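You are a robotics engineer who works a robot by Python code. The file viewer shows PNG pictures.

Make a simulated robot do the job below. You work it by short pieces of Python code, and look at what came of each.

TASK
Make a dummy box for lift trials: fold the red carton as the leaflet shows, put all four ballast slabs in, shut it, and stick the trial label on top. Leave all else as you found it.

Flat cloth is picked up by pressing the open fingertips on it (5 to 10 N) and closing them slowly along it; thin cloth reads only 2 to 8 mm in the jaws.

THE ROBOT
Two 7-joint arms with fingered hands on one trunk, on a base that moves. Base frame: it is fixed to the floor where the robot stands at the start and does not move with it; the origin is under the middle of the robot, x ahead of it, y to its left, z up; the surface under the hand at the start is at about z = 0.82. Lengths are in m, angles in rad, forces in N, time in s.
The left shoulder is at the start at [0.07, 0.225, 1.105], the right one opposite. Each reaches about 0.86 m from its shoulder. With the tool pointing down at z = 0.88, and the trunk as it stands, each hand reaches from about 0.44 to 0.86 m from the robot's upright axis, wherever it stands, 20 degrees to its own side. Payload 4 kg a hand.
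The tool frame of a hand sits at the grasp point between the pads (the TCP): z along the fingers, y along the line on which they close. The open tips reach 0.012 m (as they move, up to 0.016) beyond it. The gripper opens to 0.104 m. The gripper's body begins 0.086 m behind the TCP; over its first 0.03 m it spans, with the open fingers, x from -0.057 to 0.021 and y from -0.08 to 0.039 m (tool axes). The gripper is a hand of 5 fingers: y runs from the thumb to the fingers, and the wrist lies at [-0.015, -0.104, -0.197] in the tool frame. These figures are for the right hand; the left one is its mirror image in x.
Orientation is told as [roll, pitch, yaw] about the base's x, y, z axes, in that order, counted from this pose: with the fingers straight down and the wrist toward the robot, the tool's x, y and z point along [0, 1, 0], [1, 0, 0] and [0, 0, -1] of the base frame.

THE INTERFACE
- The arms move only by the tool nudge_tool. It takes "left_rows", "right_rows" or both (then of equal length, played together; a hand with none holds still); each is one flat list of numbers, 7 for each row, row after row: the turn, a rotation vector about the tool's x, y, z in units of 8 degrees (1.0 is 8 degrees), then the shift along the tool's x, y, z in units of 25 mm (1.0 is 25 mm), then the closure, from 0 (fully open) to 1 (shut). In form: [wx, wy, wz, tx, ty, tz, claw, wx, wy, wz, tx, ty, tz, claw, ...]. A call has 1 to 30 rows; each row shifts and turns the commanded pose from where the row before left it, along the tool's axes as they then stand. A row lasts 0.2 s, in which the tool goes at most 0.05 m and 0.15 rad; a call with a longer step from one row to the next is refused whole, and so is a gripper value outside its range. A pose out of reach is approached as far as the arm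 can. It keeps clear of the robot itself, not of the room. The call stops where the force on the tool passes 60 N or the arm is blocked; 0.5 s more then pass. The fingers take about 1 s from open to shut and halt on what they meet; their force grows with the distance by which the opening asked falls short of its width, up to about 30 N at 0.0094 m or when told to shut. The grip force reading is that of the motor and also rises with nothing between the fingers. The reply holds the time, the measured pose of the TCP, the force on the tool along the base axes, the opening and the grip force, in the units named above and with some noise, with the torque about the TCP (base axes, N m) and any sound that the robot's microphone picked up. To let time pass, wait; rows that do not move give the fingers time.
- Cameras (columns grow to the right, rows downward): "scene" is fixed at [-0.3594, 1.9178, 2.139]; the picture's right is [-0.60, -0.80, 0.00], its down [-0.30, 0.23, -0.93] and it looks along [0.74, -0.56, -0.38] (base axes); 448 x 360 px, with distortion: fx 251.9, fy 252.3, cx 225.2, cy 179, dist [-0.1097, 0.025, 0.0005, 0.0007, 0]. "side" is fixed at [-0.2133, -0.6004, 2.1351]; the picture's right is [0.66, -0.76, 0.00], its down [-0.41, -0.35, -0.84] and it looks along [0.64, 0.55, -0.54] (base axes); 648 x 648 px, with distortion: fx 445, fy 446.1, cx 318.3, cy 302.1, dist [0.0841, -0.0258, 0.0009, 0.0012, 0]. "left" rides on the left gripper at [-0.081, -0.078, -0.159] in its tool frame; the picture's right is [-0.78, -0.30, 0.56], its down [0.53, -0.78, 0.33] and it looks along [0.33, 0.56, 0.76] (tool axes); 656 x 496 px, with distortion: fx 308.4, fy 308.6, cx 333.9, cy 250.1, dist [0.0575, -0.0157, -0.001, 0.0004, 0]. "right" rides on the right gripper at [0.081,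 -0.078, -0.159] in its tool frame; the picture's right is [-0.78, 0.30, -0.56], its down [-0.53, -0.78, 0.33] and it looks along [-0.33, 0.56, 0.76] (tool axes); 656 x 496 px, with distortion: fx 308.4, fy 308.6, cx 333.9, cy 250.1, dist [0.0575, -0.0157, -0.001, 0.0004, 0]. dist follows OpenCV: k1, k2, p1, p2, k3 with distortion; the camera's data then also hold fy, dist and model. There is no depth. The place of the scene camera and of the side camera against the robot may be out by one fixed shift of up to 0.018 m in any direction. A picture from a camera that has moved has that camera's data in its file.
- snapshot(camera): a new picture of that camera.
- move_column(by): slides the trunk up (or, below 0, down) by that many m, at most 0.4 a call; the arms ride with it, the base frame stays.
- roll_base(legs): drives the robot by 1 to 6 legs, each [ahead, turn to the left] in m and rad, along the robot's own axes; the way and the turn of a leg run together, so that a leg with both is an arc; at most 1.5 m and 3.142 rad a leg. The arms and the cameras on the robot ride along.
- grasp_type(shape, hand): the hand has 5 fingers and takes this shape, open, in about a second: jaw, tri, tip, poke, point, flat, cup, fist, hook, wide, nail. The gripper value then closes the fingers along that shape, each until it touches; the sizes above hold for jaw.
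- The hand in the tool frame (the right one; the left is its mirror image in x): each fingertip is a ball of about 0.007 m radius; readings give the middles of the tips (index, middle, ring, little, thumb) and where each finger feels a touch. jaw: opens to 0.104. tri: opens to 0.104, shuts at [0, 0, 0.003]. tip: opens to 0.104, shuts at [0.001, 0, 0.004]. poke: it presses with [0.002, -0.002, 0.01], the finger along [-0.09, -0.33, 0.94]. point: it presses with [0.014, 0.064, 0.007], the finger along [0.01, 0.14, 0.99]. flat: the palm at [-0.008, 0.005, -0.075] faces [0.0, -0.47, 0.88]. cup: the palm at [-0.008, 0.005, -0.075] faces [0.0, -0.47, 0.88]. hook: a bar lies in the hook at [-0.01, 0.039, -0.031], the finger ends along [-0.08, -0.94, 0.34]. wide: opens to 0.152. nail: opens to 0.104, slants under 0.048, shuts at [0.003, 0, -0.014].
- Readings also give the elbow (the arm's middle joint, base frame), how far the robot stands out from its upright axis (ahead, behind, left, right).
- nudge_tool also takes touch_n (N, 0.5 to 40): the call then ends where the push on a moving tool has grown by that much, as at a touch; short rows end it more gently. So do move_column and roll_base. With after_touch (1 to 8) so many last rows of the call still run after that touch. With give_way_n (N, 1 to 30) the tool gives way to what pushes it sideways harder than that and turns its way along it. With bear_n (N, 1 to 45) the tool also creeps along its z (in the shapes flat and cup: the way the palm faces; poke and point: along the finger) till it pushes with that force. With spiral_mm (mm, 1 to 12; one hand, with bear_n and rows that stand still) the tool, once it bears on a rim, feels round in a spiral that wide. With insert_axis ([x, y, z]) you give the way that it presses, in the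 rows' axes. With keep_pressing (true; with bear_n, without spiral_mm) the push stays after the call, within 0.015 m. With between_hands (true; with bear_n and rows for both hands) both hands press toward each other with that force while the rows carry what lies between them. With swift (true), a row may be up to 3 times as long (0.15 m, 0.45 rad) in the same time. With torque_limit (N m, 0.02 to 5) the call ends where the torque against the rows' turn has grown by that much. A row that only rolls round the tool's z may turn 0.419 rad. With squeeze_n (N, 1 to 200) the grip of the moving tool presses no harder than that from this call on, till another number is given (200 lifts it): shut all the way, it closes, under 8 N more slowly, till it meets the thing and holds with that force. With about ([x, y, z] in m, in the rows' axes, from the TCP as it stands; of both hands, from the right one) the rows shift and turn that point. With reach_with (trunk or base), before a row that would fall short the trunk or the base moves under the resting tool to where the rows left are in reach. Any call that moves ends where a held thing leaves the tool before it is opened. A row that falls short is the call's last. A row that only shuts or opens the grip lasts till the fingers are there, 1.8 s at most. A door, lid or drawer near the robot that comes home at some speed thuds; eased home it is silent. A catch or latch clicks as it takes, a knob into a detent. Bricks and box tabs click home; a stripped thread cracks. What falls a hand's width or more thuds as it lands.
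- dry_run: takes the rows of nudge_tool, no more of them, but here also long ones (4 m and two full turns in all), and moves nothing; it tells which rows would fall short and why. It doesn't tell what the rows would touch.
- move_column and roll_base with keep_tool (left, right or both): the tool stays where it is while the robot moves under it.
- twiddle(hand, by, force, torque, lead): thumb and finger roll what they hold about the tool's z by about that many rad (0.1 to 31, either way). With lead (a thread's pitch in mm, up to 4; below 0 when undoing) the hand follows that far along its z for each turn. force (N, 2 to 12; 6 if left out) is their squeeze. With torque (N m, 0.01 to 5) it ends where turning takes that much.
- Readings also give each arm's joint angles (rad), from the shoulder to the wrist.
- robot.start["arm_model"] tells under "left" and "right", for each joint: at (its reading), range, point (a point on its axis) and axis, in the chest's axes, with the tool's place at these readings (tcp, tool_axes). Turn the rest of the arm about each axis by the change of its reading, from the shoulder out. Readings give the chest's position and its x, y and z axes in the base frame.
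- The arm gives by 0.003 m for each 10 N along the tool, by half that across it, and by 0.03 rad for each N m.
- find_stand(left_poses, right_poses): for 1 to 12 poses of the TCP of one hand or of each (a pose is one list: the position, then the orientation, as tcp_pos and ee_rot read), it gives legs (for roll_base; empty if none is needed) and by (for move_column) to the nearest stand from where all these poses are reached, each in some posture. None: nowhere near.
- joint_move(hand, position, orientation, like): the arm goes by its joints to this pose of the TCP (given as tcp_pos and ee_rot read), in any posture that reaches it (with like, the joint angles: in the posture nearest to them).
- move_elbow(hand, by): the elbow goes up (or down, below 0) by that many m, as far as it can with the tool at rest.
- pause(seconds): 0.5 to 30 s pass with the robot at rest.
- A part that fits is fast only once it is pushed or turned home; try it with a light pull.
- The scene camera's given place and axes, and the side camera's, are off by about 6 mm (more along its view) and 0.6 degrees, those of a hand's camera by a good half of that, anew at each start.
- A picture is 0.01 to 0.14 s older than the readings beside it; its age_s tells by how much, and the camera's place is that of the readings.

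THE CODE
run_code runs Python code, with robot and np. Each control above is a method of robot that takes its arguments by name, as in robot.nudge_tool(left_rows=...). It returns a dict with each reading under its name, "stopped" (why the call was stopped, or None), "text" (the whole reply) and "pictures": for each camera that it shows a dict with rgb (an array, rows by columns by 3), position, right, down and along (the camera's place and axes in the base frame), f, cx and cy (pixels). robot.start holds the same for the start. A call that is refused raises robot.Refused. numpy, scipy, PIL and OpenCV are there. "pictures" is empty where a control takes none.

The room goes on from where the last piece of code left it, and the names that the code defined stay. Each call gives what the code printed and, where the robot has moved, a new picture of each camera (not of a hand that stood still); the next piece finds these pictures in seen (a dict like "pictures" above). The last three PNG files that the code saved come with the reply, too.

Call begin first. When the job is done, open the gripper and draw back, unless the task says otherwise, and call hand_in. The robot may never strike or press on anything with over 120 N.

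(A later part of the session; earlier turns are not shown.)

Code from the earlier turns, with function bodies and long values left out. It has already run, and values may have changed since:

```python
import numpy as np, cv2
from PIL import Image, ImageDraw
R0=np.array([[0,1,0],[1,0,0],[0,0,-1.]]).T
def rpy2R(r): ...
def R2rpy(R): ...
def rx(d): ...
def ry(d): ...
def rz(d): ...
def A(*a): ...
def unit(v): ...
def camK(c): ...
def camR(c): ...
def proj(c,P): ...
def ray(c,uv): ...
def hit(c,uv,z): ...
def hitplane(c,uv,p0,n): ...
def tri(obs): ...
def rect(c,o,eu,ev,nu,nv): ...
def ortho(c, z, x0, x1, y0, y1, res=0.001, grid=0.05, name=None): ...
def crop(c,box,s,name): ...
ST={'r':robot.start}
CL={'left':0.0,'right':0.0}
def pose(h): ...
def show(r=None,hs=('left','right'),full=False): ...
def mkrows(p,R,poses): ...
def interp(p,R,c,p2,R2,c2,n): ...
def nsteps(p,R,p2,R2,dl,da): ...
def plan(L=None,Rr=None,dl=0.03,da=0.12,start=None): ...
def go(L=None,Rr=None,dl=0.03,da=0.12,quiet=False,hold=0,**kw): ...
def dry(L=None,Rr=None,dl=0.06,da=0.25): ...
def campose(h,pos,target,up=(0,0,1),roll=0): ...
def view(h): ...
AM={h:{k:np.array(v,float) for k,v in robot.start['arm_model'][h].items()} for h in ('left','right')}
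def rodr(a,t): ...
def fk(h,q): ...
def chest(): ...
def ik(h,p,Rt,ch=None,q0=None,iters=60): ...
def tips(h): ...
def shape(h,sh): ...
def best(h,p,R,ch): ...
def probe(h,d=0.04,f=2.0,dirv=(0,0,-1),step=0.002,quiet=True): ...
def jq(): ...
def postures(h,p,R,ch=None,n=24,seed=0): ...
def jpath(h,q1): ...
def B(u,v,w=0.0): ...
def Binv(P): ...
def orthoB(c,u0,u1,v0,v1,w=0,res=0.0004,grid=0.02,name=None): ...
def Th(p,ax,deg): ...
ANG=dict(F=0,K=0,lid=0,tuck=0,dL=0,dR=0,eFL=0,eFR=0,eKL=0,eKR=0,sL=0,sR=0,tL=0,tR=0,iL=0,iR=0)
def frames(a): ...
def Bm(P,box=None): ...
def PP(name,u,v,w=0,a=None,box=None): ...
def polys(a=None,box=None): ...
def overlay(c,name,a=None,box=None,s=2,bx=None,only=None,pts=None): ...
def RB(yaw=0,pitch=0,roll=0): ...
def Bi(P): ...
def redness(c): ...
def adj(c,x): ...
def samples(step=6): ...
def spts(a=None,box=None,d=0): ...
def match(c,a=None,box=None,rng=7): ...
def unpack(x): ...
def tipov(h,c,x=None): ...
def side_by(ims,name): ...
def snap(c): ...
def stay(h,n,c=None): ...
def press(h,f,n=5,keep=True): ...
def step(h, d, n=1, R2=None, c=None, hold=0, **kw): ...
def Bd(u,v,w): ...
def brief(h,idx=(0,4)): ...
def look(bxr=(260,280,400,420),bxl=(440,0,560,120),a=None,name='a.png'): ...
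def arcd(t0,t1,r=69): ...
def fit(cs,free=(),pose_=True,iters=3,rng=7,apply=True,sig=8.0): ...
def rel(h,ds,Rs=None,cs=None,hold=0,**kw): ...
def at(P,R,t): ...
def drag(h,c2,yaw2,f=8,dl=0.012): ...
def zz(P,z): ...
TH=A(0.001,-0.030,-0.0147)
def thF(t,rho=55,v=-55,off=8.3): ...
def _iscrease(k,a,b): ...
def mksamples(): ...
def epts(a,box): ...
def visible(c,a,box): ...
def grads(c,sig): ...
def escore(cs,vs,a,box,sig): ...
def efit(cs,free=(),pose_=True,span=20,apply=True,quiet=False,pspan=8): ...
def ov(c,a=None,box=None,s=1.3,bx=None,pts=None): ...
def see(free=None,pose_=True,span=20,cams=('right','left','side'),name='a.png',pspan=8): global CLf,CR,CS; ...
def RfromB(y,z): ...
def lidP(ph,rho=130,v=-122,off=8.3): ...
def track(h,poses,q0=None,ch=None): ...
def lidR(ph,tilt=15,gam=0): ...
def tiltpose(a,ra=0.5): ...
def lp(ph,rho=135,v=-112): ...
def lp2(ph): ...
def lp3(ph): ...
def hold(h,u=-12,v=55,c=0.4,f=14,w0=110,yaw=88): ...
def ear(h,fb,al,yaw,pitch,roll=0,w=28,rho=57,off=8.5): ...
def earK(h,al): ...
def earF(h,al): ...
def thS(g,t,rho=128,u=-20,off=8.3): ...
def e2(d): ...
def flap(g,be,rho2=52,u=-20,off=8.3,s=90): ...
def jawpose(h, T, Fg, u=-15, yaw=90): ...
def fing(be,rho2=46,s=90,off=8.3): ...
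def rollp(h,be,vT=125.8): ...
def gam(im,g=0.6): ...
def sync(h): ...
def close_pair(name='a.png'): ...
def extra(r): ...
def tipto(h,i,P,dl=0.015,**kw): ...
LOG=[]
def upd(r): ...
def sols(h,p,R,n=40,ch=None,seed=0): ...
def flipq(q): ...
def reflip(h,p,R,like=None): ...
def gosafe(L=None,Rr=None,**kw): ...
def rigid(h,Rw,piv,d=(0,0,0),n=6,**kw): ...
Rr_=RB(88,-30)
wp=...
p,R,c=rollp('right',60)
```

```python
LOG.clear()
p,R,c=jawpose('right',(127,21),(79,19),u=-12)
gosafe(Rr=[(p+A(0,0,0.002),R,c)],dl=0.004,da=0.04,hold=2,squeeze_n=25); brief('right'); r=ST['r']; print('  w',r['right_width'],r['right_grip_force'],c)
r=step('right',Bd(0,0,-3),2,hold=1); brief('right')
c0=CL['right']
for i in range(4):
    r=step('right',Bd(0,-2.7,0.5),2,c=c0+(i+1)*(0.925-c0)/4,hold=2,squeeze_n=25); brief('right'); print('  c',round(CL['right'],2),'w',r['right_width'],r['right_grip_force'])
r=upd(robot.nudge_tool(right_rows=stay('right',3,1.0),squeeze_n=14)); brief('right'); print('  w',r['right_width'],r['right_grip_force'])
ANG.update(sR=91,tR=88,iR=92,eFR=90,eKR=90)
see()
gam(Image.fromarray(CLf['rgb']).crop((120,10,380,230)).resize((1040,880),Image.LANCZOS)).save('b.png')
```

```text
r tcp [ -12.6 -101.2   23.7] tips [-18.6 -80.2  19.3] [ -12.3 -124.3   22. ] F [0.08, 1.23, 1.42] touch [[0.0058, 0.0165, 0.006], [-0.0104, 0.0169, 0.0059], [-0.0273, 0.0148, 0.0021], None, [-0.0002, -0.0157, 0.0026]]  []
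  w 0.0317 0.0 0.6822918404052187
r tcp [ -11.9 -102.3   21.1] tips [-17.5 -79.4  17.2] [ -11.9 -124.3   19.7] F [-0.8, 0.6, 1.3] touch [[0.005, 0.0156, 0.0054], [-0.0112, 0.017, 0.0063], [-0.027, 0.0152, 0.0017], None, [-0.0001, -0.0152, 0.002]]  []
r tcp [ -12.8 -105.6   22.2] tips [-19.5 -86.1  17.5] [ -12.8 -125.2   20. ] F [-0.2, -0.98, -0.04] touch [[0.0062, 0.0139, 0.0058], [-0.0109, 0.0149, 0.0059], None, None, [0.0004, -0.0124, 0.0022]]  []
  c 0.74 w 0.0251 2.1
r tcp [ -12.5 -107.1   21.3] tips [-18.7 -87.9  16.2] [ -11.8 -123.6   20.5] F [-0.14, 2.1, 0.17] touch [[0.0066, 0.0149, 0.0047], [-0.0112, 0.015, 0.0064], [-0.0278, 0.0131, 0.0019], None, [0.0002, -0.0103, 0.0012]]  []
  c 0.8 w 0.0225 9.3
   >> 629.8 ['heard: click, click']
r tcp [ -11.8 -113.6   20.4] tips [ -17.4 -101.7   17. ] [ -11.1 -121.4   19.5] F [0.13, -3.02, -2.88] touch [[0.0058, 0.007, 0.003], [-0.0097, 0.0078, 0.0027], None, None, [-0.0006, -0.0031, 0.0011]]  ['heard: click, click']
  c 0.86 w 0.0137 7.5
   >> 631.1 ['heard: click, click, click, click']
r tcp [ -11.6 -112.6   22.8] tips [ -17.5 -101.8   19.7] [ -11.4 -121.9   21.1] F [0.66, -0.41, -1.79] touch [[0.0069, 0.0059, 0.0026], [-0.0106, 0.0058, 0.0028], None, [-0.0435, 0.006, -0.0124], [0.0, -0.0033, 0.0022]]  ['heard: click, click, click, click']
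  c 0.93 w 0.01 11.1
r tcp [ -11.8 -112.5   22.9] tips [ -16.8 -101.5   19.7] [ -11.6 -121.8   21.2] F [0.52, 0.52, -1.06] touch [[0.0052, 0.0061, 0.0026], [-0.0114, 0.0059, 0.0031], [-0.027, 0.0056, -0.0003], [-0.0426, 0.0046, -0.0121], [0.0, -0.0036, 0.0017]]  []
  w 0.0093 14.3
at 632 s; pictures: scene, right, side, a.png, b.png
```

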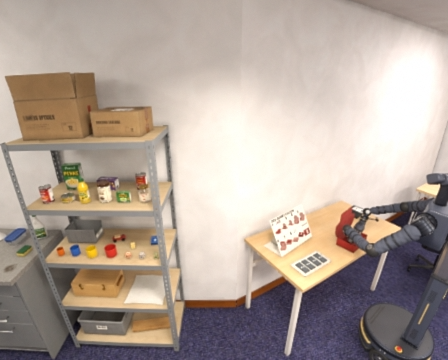

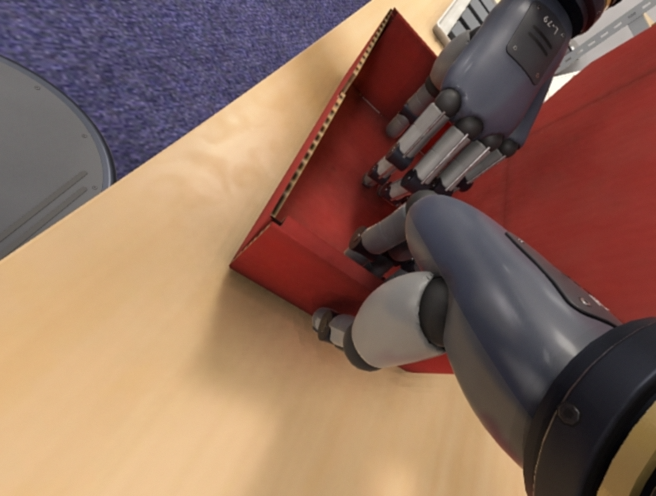

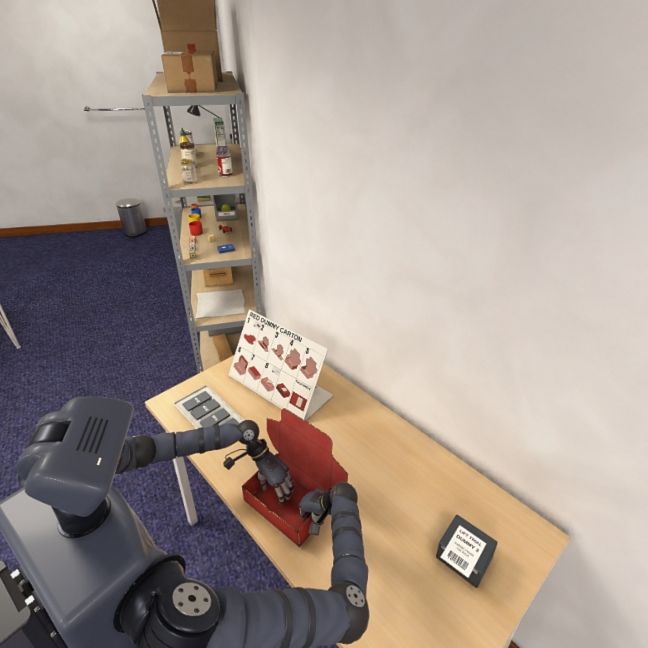

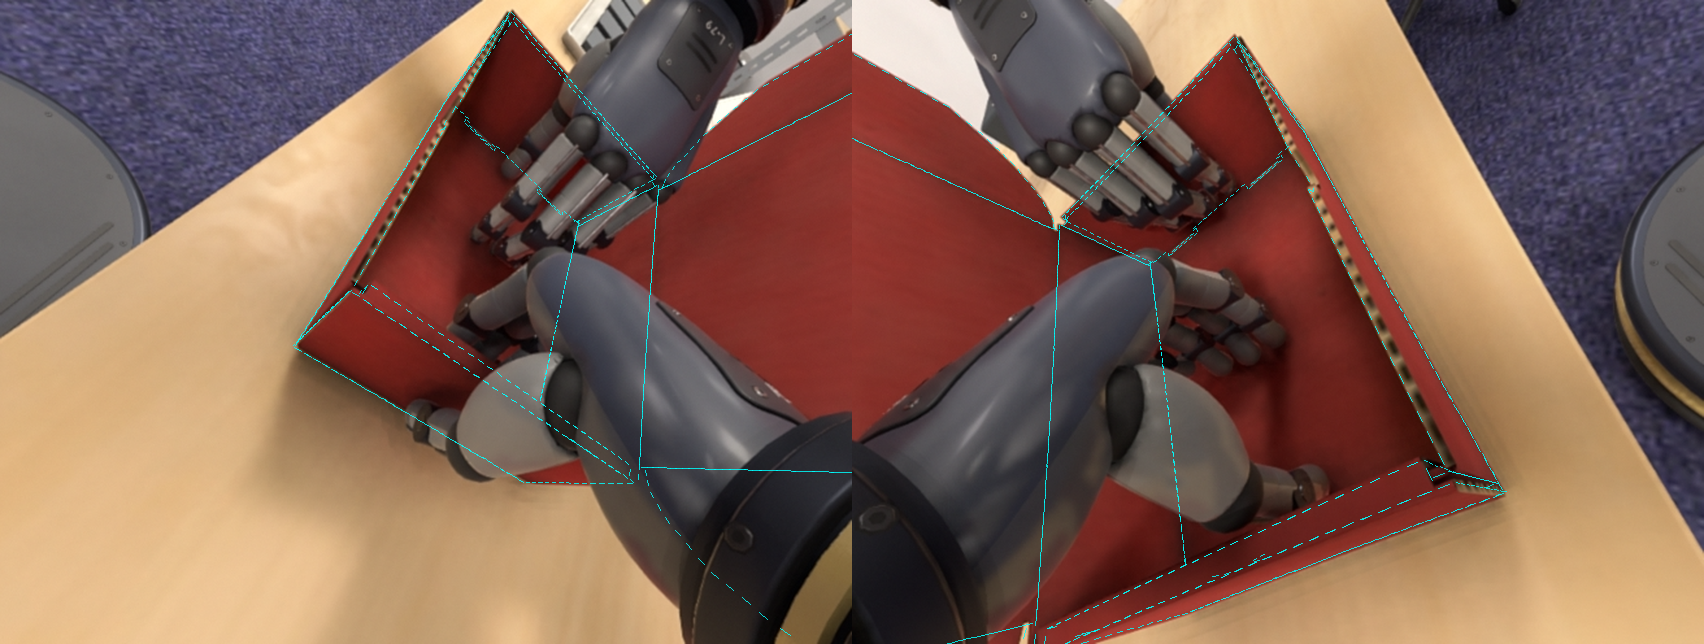

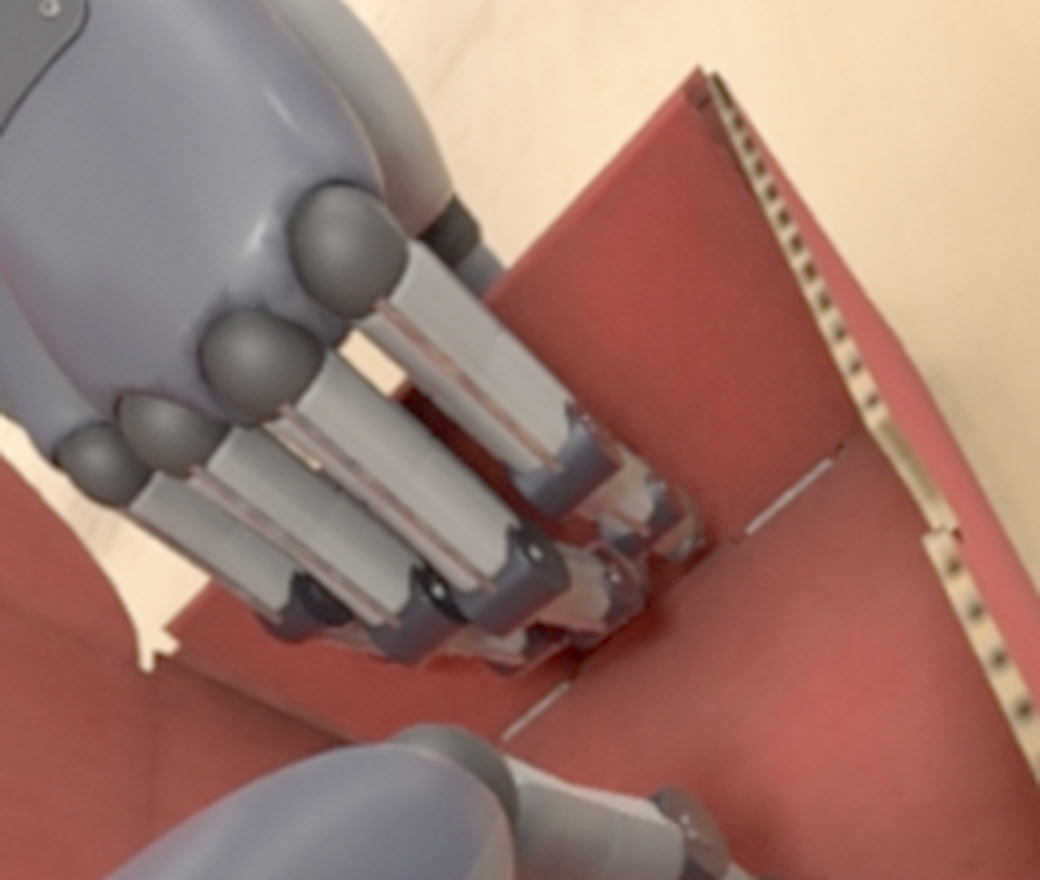

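```python
LOG.clear()
r=step('right',Bd(0,0,-1.5),1,hold=2); brief('right')
r=step('right',Bd(0,4,0),4,c=0.8,hold=3); brief('right')
see(); gam(Image.fromarray(CLf['rgb']).crop((120,10,380,230)).resize((1040,880),Image.LANCZOS)).save('b.png')
r=step('right',Bd(0,-4,0),4,c=1.0,hold=3,squeeze_n=10); brief('right'); print(r['right_width'],r['right_grip_force'])
r=step('right',Bd(0,4,0),4,c=0.8,hold=3); brief('right'); print(LOG)
```

```text
r tcp [ -11.8 -112.2   22.7] tips [ -17.2 -101.9   19.4] [ -11.6 -121.5   21. ] F [-0.12, 0.56, 1.38] touch [[0.0051, 0.0055, 0.0024], [-0.0124, 0.0061, 0.003], [-0.0283, 0.0051, 0.0003], [-0.0435, 0.0048, -0.0121], [-0.0001, -0.004, 0.0022]]  []
r tcp [ -13.5 -110.6   20.7] tips [-19.9 -94.1  16.8] [ -13.  -128.9   18. ] F [0.01, -0.01, -0.08] touch None  []
r tcp [ -12.9 -112.4   21.7] tips [ -18.5 -101.6   18.1] [ -14.  -121.6   21.1] F [-0.12, 1.37, 0.26] touch [[0.0055, 0.0061, 0.0023], [-0.0116, 0.0054, 0.0035], [-0.0272, 0.0062, 0.0005], [-0.0418, 0.0053, -0.0119], [0.0016, -0.0038, 0.0009]]  []
0.013 10.2
r tcp [ -11.7 -110.7   21.4] tips [-17.6 -96.4  18.1] [ -13.6 -124.9   21.1] F [0.36, -0.2, -0.31] touch [None, None, None, None, [0.0013, -0.0069, 0.001]]  []
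[]
at 639 s; pictures: scene, right, side, a.png, b.png
```

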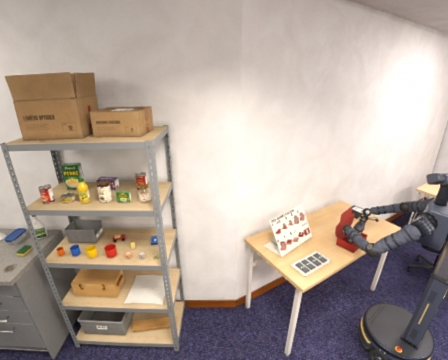

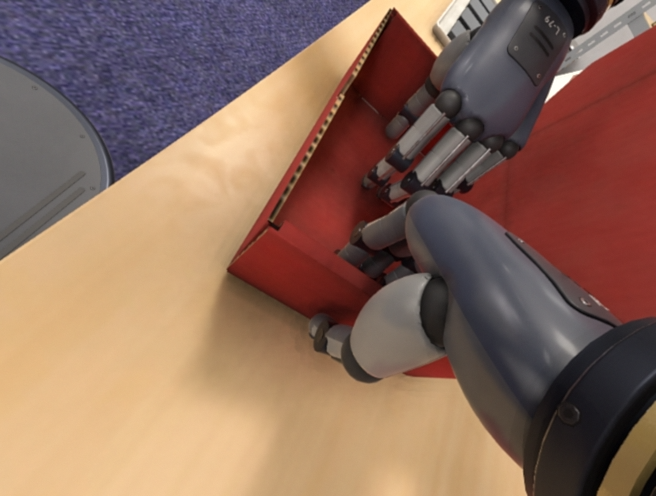

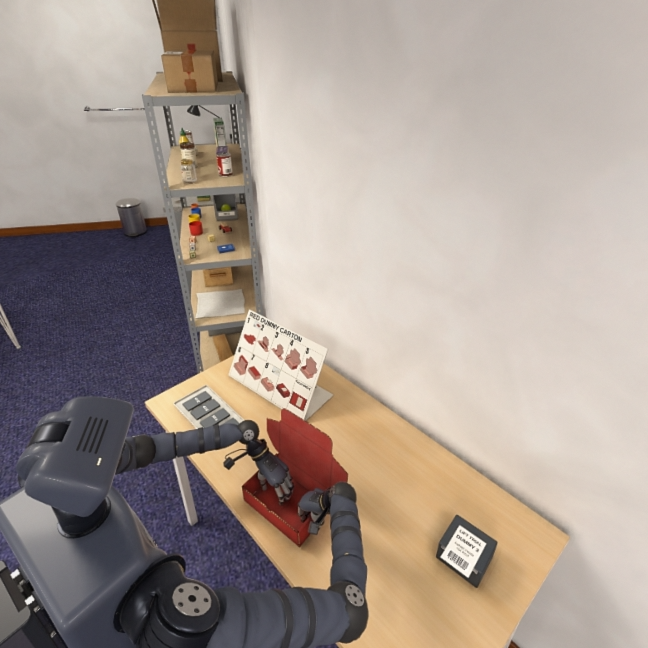

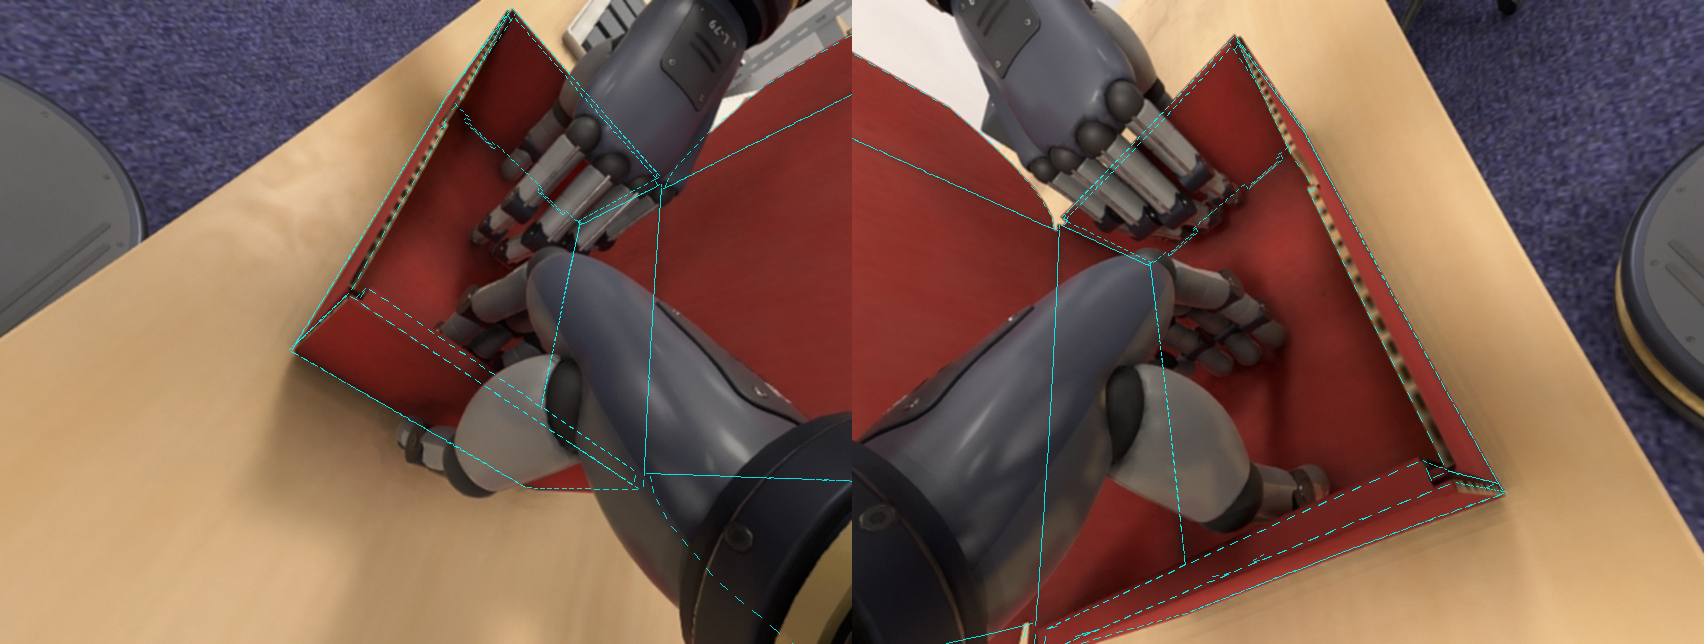

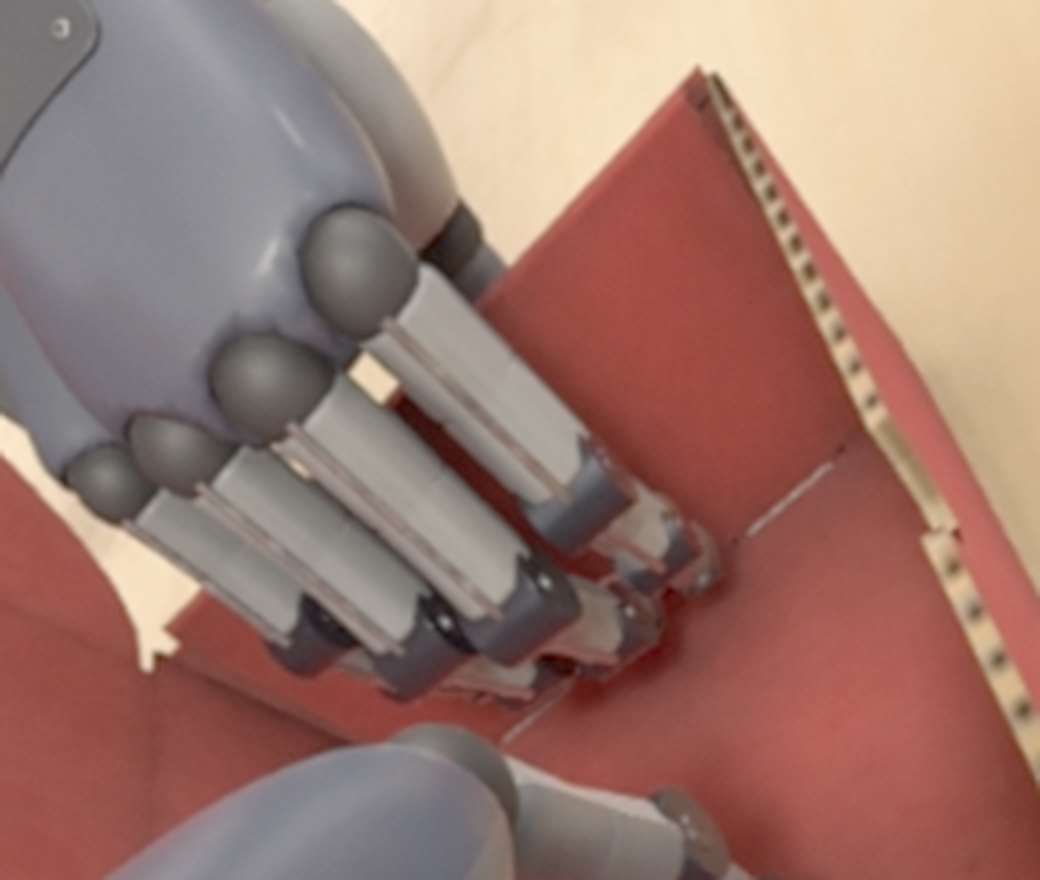

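```python
LOG.clear()
r=step('right',Bd(0,1,0),2,c=0.66,hold=2,squeeze_n=200); brief('right')
p,R=pose('right'); gosafe(Rr=[(p+Bd(0,0,90),R)],dl=0.015); brief('right')
shape('right','poke'); r=upd(robot.nudge_tool(right_rows=stay('right',3,0.0)))
R=RB(88,-15)
gosafe(Rr=[(at(Bm((-8,-110,100)),R,A(0.003,0.001,0.003)),R,0)])
tipto('right',0,(-8,-110.5,85),dl=0.005); brief('right',(0,))
r=probe('right',0.015,2.0); brief('right',(0,))
for i in range(7):
    r=step('right',Bd(0,0,-2),1,hold=2); brief('right',(0,))
    if r['right_mean force'][2]>17: break
r=step('right',Bd(0,0,45),8,hold=2); brief('right',(0,)); print(LOG)
# release the left hold
r=step('left',A(0,0,0.02),4); 
p,R=pose('left'); gosafe(L=[(Bm((-12,45,40)),R,0.5),(Bm((-12,45,125)),R,0.5)],dl=0.02); brief('left')
see(['K','F','sR','sL'],pose_=True,span=4,pspan=4)
```

```text
r tcp [ -11.5 -109.    21. ] tips [-17.4 -83.3  16. ] [ -11.9 -135.1   19.9] F [0.19, -0.34, -0.26] touch None  []
r tcp [ -12.3 -108.3  110.9] tips [-18.2 -82.5 105.9] [ -12.8 -134.3  109.8] F [-0.1, 0.3, 0.3] touch None  []
right poke [[0.0029, 0.0061, 0.0048], [-0.0093, -0.0033, -0.0447], [-0.0246, -0.0071, -0.0488], [-0.0383, -0.0092, -0.0562], [0.0105, 0.0003, -0.0394]] 0.0
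r tcp [  -5.6 -108.2   86.4] tips [  -9.1 -107.2   83. ] F [0.7, -0.6, 0.5] touch None  []
r tcp [  -4.9 -109.1   79.3] tips [  -6.7 -109.3   75.6] F [-0.3, 0.4, 1.1] touch [[0.0018, -0.002, 0.0081], None, None, None, None] stopped in row 6 (right hand): the force on the tool changed by as much as was asked; the commanded pose now lies on the row's line, as far along as the tool got []
r tcp [  -5.3 -109.1   77.6] tips [  -6.2 -107.3   75.1] F [-0.37, -0.2, 3.12] touch [[0.0023, -0.0014, 0.0076], None, None, None, None]  []
r tcp [  -5.2 -108.8   77.1] tips [  -6.2 -107.    74.6] F [-0.28, -0.06, 4.96] touch [[0.002, -0.002, 0.0067], None, None, None, None]  []
r tcp [  -6.2 -108.6   74.1] tips [  -8.3 -104.5   70.7] F [-0.34, 1.79, 3.32] touch [[0.0013, -0.0017, 0.0055], None, None, None, None]  []
r tcp [  -5.7 -107.4   72.6] tips [  -7.8 -103.3   69.2] F [0.36, 3.9, 2.64] touch [[0.002, -0.0007, 0.0042], None, None, None, None]  []
r tcp [  -5.9 -104.4   71.7] tips [  -8.3 -103.8   68.5] F [0.58, 5.69, 5.67] touch [[0.0023, -0.0037, 0.003], None, None, None, None]  []
r tcp [  -5.7 -105.5   68.8] tips [  -6.9 -103.9   65.9] F [-0.3, 5.62, 3.41] touch [[0.0018, -0.0027, 0.0018], None, None, None, None]  []
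r tcp [  -6.  -105.7   66.6] tips [  -7.9 -102.9   63.1] F [0.11, 6.29, 3.23] touch [[0.0013, -0.0017, 0.0017], None, None, None, None]  []
r tcp [  -5.3 -110.2  110.6] tips [  -7.8 -109.6  107.6] F [0.17, 0.24, -0.14] touch None  []
[]
l tcp [-11.6  44.3 125.8] tips [-17.1  10.9 121.4] [-11.8  78.5 122.1] F [-0.2, -0.3, -1.0] touch None  []
efit d [0.5 0.8] -0.44 {'K': 86.3, 'F': 89.1, 'sR': 89.0, 'sL': 89.7} box [0.3544 0.0301] 1.97
at 660 s; pictures: scene, right, left, side, a.png
```

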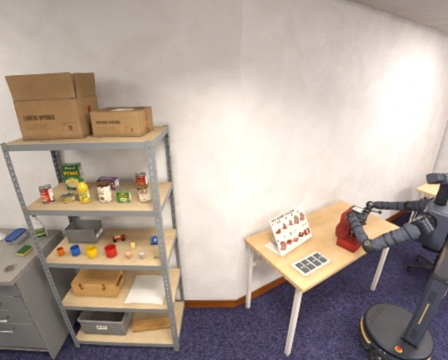

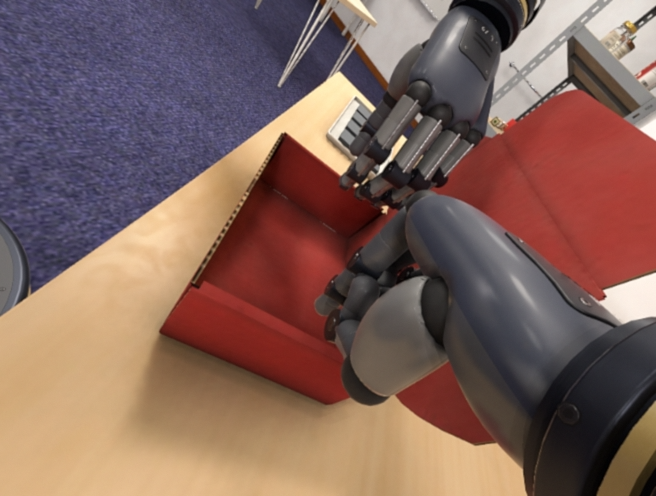

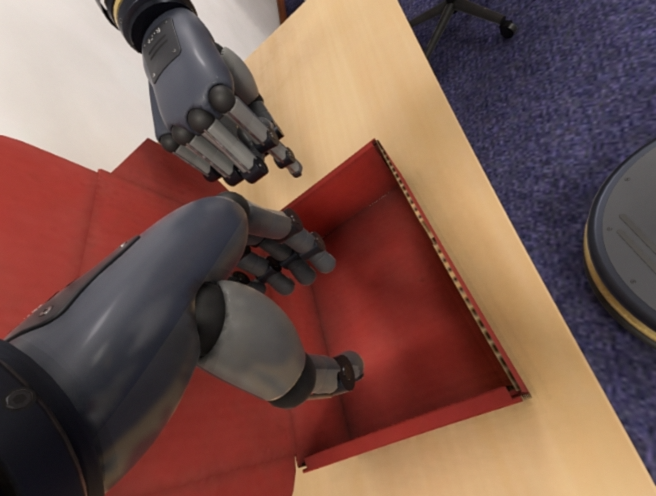

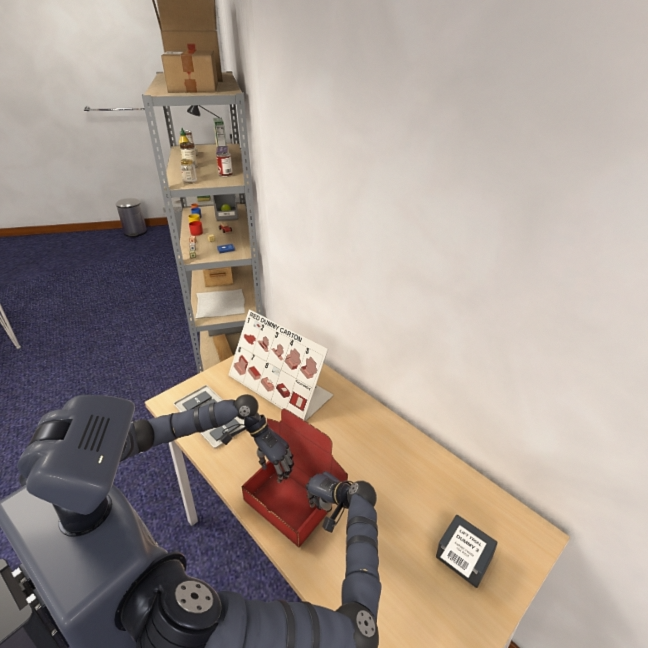

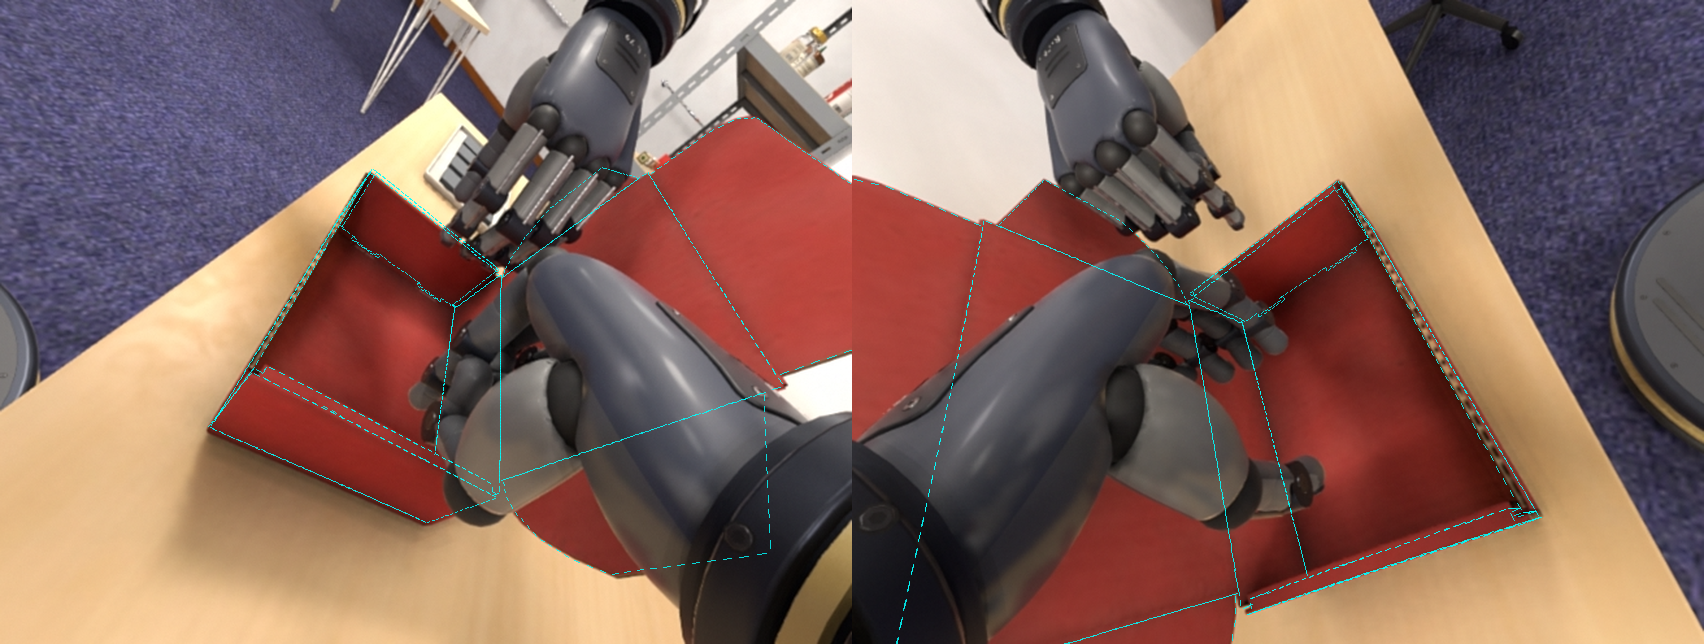

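```python
shape('right','jaw')
def tabview(c,g):
    o=Bm((-75 if g>0 else 75,g*110,22)); eu=Bd(0.15*g,0,0); ev=Bd(0,0,-0.15)
    return gam(Image.fromarray(rect(c,o,eu,ev,1000,230)),0.5)
gosafe(L=[(Bm((-12,190,150)),RB(-88,-10),0.5)],Rr=[(Bm((-12,-70,125)),RB(88,-25),0.8)])
gosafe(Rr=[(Bm((5,5,100)),RB(80,-25),0.8),(Bm((5,10,45)),RB(80,-25),0.8)]); brief('right')
cs=[snap('right') for i in range(4)]; c1=dict(cs[0]); c1['rgb']=np.mean([c['rgb'] for c in cs],0).astype(np.uint8)
gosafe(Rr=[(Bm((5,5,110)),RB(80,-25),0.8),(Bm((-12,-190,150)),RB(88,-10),0.5)])
gosafe(L=[(Bm((-5,60,130)),RB(-85,-25),0.8),(Bm((5,-5,100)),RB(-80,-25),0.8),(Bm((5,-10,45)),RB(-80,-25),0.8)]); brief('left')
cs=[snap('left') for i in range(4)]; c2=dict(cs[0]); c2['rgb']=np.mean([c['rgb'] for c in cs],0).astype(np.uint8)
gosafe(L=[(Bm((5,-5,110)),RB(-80,-25),0.8),(Bm((-12,150,160)),RB(-85,-10),0.5)])
im=Image.new('RGB',(1000,470)); im.paste(tabview(c1,1),(0,0)); im.paste(tabview(c2,-1).transpose(Image.FLIP_LEFT_RIGHT),(0,240)); im.save('b.png')
side_by([gam(Image.fromarray(c1['rgb'])),gam(Image.fromarray(c2['rgb']))],'a.png')
```

```text
right jaw [[0.0055, 0.0556, 0.004], [-0.012, 0.0521, 0.0036], [-0.0271, 0.0506, 0.002], [-0.0434, 0.0477, -0.0143], [-0.0001, -0.0576, 0.0019]] 0.0958
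r tcp [ 7.  10.6 46. ] tips [ 4.1 29.8 50.2] [ 4.4 -4.4 35.6] F [0.8, 0.0, 0.0] touch None  []
l tcp [  2.3 -11.   44.4] tips [ -0.8 -28.7  48. ] [-0.2  3.8 34.2] F [0.7, 0.2, -0.1] touch None  []
at 673 s; pictures: scene, right, left, side, b.png, a.png
```

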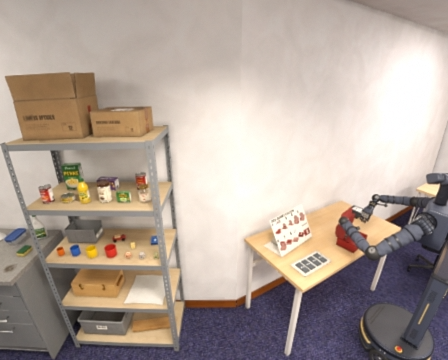

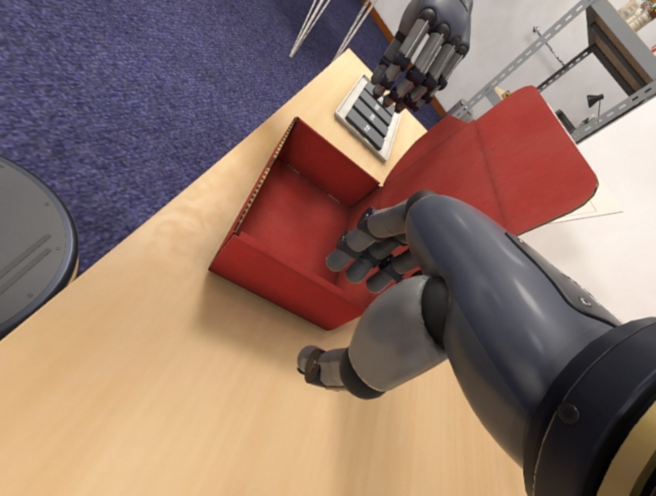

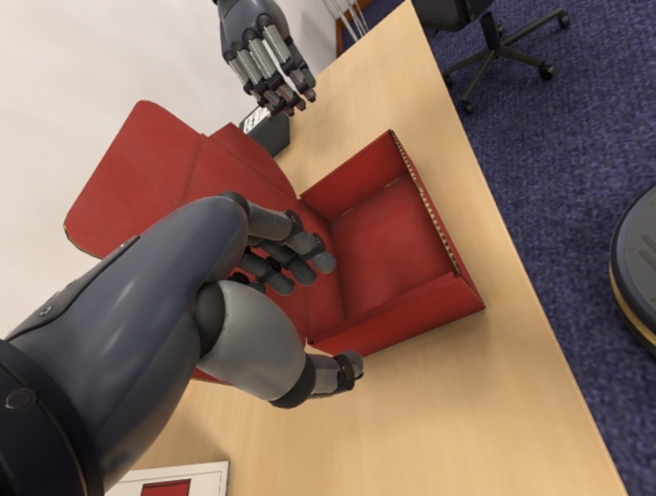

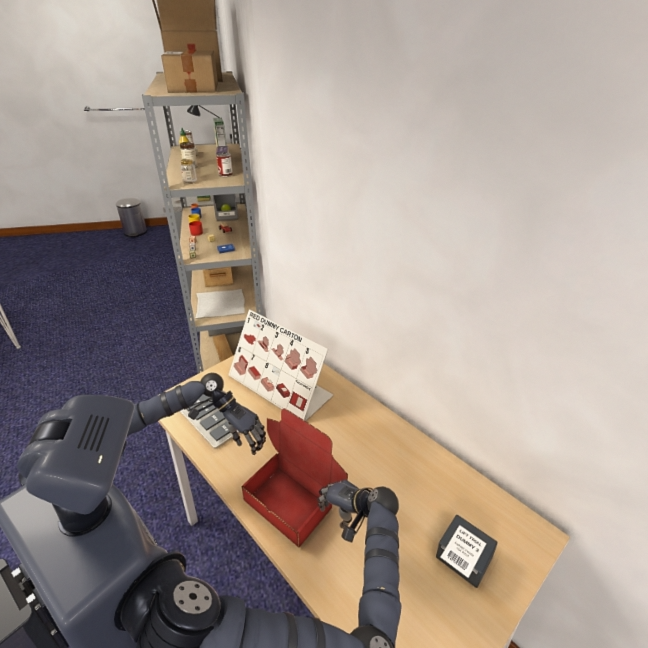

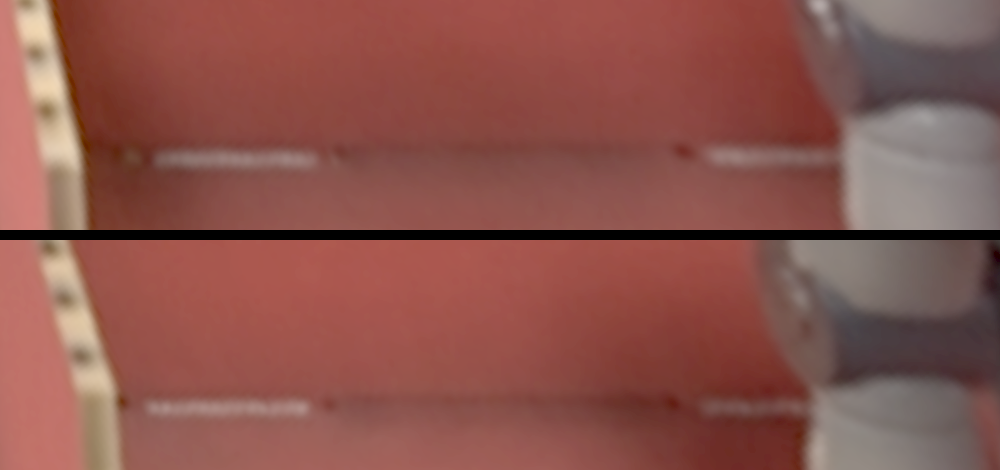

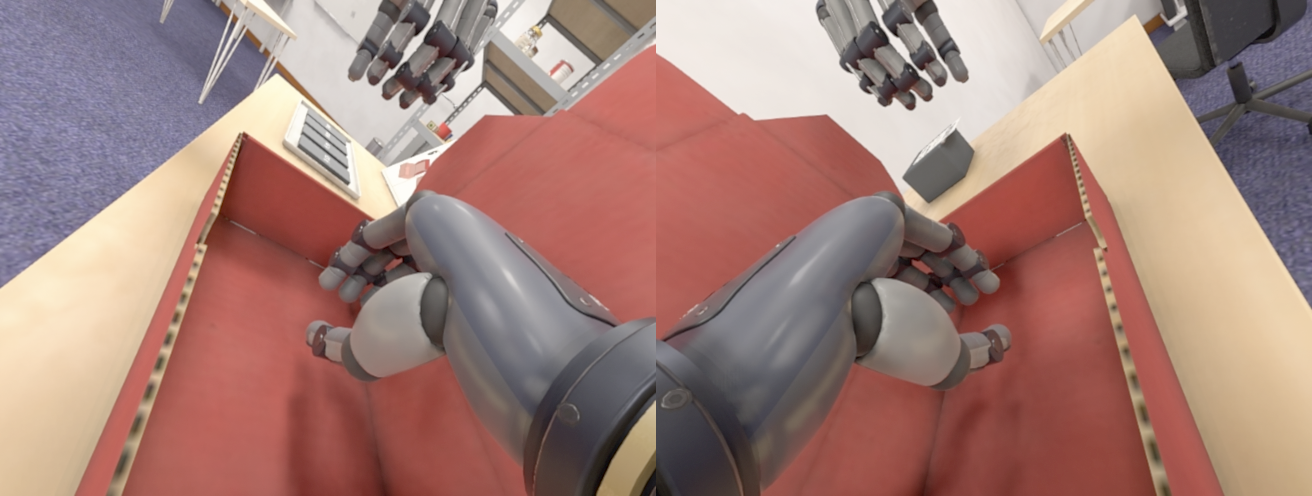

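```python
gosafe(Rr=[(Bm((-80,-260,170)),RB(70,-15),0.5)],L=[(Bm((-60,260,190)),RB(-80,-10),0.5)])
r=upd(robot.roll_base(legs=[[0.07,0]])); jq()
def RW(yaw=0,pitch=0,roll=0): return rz(yaw)@ry(pitch)@rx(roll)@R0
for pp,RR in ((A(0.44,0.40,0.95),RW(-94,0)),(A(0.44,0.60,0.95),RW(-94,0)),(A(0.42,0.615,0.835),RW(-94,0))):
    q,e,m,el=ik('left',pp,RR); print(np.round(q,2),round(e,4),round(m,2))
gosafe(L=[(A(0.47,0.42,0.94),RW(-94,5),0.5)]); T1=snap('left')
gosafe(L=[(A(0.47,0.58,0.93),RW(-94,5),0.5)]); T2=snap('left')
side_by([Image.fromarray(T1['rgb']),Image.fromarray(T2['rgb'])],'a.png')
side_by([ortho(T1,0.838,0.31,0.53,0.34,0.70,res=0.0004,grid=0.02),ortho(T2,0.838,0.31,0.53,0.34,0.70,res=0.0004,grid=0.02)],'b.png')
```

```text
left [0.429, 1.031, -0.398, 1.703, 1.812, -1.309, -1.094] elbow [0.0433, 0.5072, 1.1527]
right [0.726, 1.206, -1.004, 1.817, 2.032, -0.808, -1.094] elbow [0.0534, -0.5271, 1.2114]
chest [-0.1145, -0.001, 1.3069] [-0.1158, 0.0014, 0.001]
[ 1.1   0.87 -1.21  0.85  1.99 -1.49 -1.79] 0.0 0.51
[ 1.25  0.77 -0.61  0.11  1.24 -1.82 -2.36] 0.0844 0.07
[ 0.88  0.84 -0.45  0.43  1.27 -1.82 -2.32] 0.1553 0.19
NOT RUN: left hand would fall short: row 1, 2, 3 (row 1: joint 4 at its end (1 is at the shoulder); short by 0.019 m and 0.0 rad; no clear posture reaches the last pose from here; it does with the base 0.2 m ahead and 0.0 to the left; with reach_with the robot looks for a place from which the rows are in reach)
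Traceback (most recent call last):
  File "code120", line 8, in <module>
    gosafe(L=[(A(0.47,0.58,0.93),RW(-94,5),0.5)]); T2=snap('left')
    ~~~~~~^^^^^^^^^^^^^^^^^^^^^^^^^^^^^^^^^^^^^^^
  File "code107", line 7, in gosafe
    print('NOT RUN:',t.split('\n')[0]); raise RuntimeError('out of reach')
                                        ^^^^^^^^^^^^^^^^^^^^^^^^^^^^^^^^^^
RuntimeError: out of reach
at 679 s; pictures: scene, right, left, side
```

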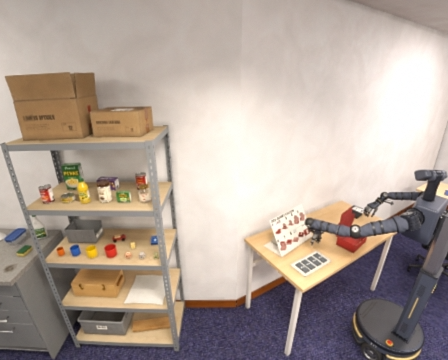

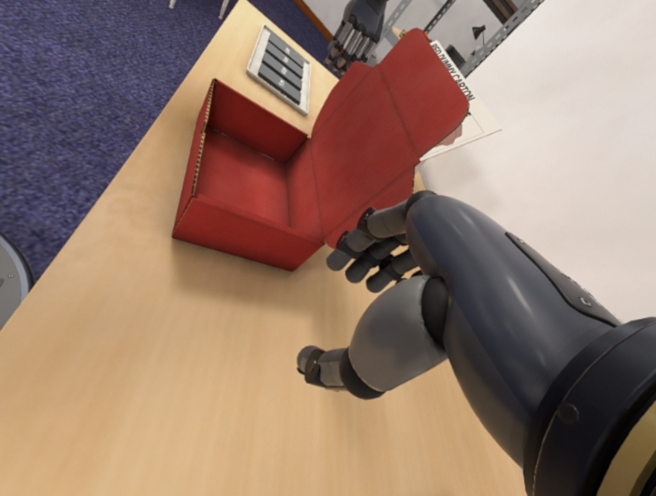

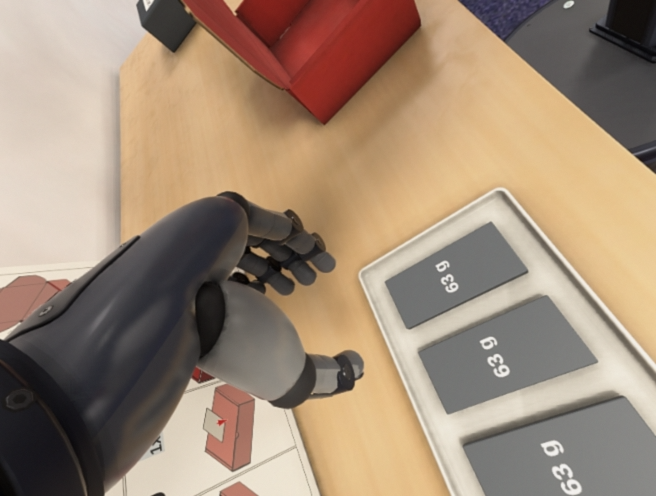

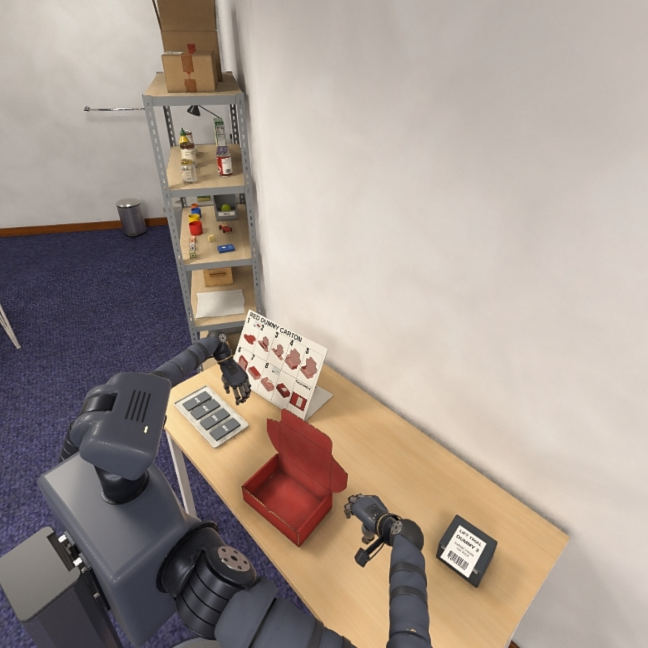

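```python
cp,cR=chest(); print(AM['left']['point'][:2])
for ch in ((A(-0.06,0.17,1.26),np.eye(3)),(A(-0.06,0.20,1.22),np.eye(3))):
    for pp,RR in ((A(0.41,0.41,0.835),RW(-94,0)),(A(0.43,0.615,0.835),RW(-94,0)),(A(0.43,0.615,0.98),RW(-94,0)),(Bm((0,-35,15)),RB(-90,0)),(Bm((0,-35,130)),RB(-90,0)),(Bm((0,40,130)),RB(-90,0))):
        q,e,m,el=ik('left',pp,RR,ch=ch); print(np.round(q,2),round(e,4),round(m,2),np.round(el,2))
    print()
gosafe(L=[(A(0.40,0.40,1.0),RW(-90,-5),0.5),(A(0.22,0.25,1.05),RW(-75,-25),0.5)],Rr=[(A(0.27,-0.25,1.03),RW(70,-20),0.5),(A(0.15,-0.25,1.05),RW(70,-30),0.5)]); jq(); print(ST['r']['stands out'])
```

```text
[[0.0698 0.1552 0.    ]
 [0.0698 0.2252 0.    ]]
[ 0.5   0.78 -0.65  1.51  1.52 -1.35 -1.32] 0.0 0.66 [0.14 0.62 1.05]
[ 0.81  0.96 -0.97  0.9   1.91 -1.46 -1.92] 0.0 0.55 [0.16 0.66 1.13]
[ 1.19  1.18 -1.28  1.18  2.11 -1.54 -1.7 ] 0.0 0.47 [0.14 0.69 1.21]
[ 0.86  0.05 -1.37  1.4   1.04 -0.95 -0.32] 0.0 0.45 [0.26 0.39 1.05]
[ 1.07  0.08 -1.34  1.59  1.15 -1.11 -0.14] 0.0 0.48 [0.3 0.4 1.1]
[ 0.8   0.2  -1.03  1.79  1.03 -1.36 -0.29] 0.0 0.6 [0.25 0.44 1.04]

[ 0.55  0.77 -0.66  1.62  1.51 -1.38 -1.18] 0.0 0.62 [0.15 0.65 1.02]
[ 0.81  1.03 -0.94  1.13  1.91 -1.45 -1.75] 0.0 0.56 [0.15 0.7  1.1 ]
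[ 1.28  1.2  -1.29  1.31  2.12 -1.54 -1.57] 0.0 0.47 [0.14 0.73 1.19]
[ 0.98 -0.02 -1.43  1.39  1.1  -0.96 -0.22] 0.0 0.38 [0.29 0.4  1.04]
[ 1.23 -0.   -1.41  1.54  1.26 -1.07 -0.06] 0.0 0.4 [0.32 0.41 1.11]
[ 1.01  0.16 -1.17  1.76  1.14 -1.29 -0.15] 0.0 0.57 [0.29 0.46 1.05]

left [-0.635, 1.15, 0.431, 2.182, 2.135, -1.004, -1.229] elbow [-0.1025, 0.5305, 1.1927]
right [1.054, 1.923, -1.763, 2.347, 2.88, -0.634, -2.042] elbow [-0.1296, -0.5389, 1.3514]
chest [-0.1126, 0.0004, 1.3061] [-0.1161, 0.0014, 0.001]
[0.394, 0.27, 0.605, 0.608]
at 682 s; pictures: scene, right, left, side
```

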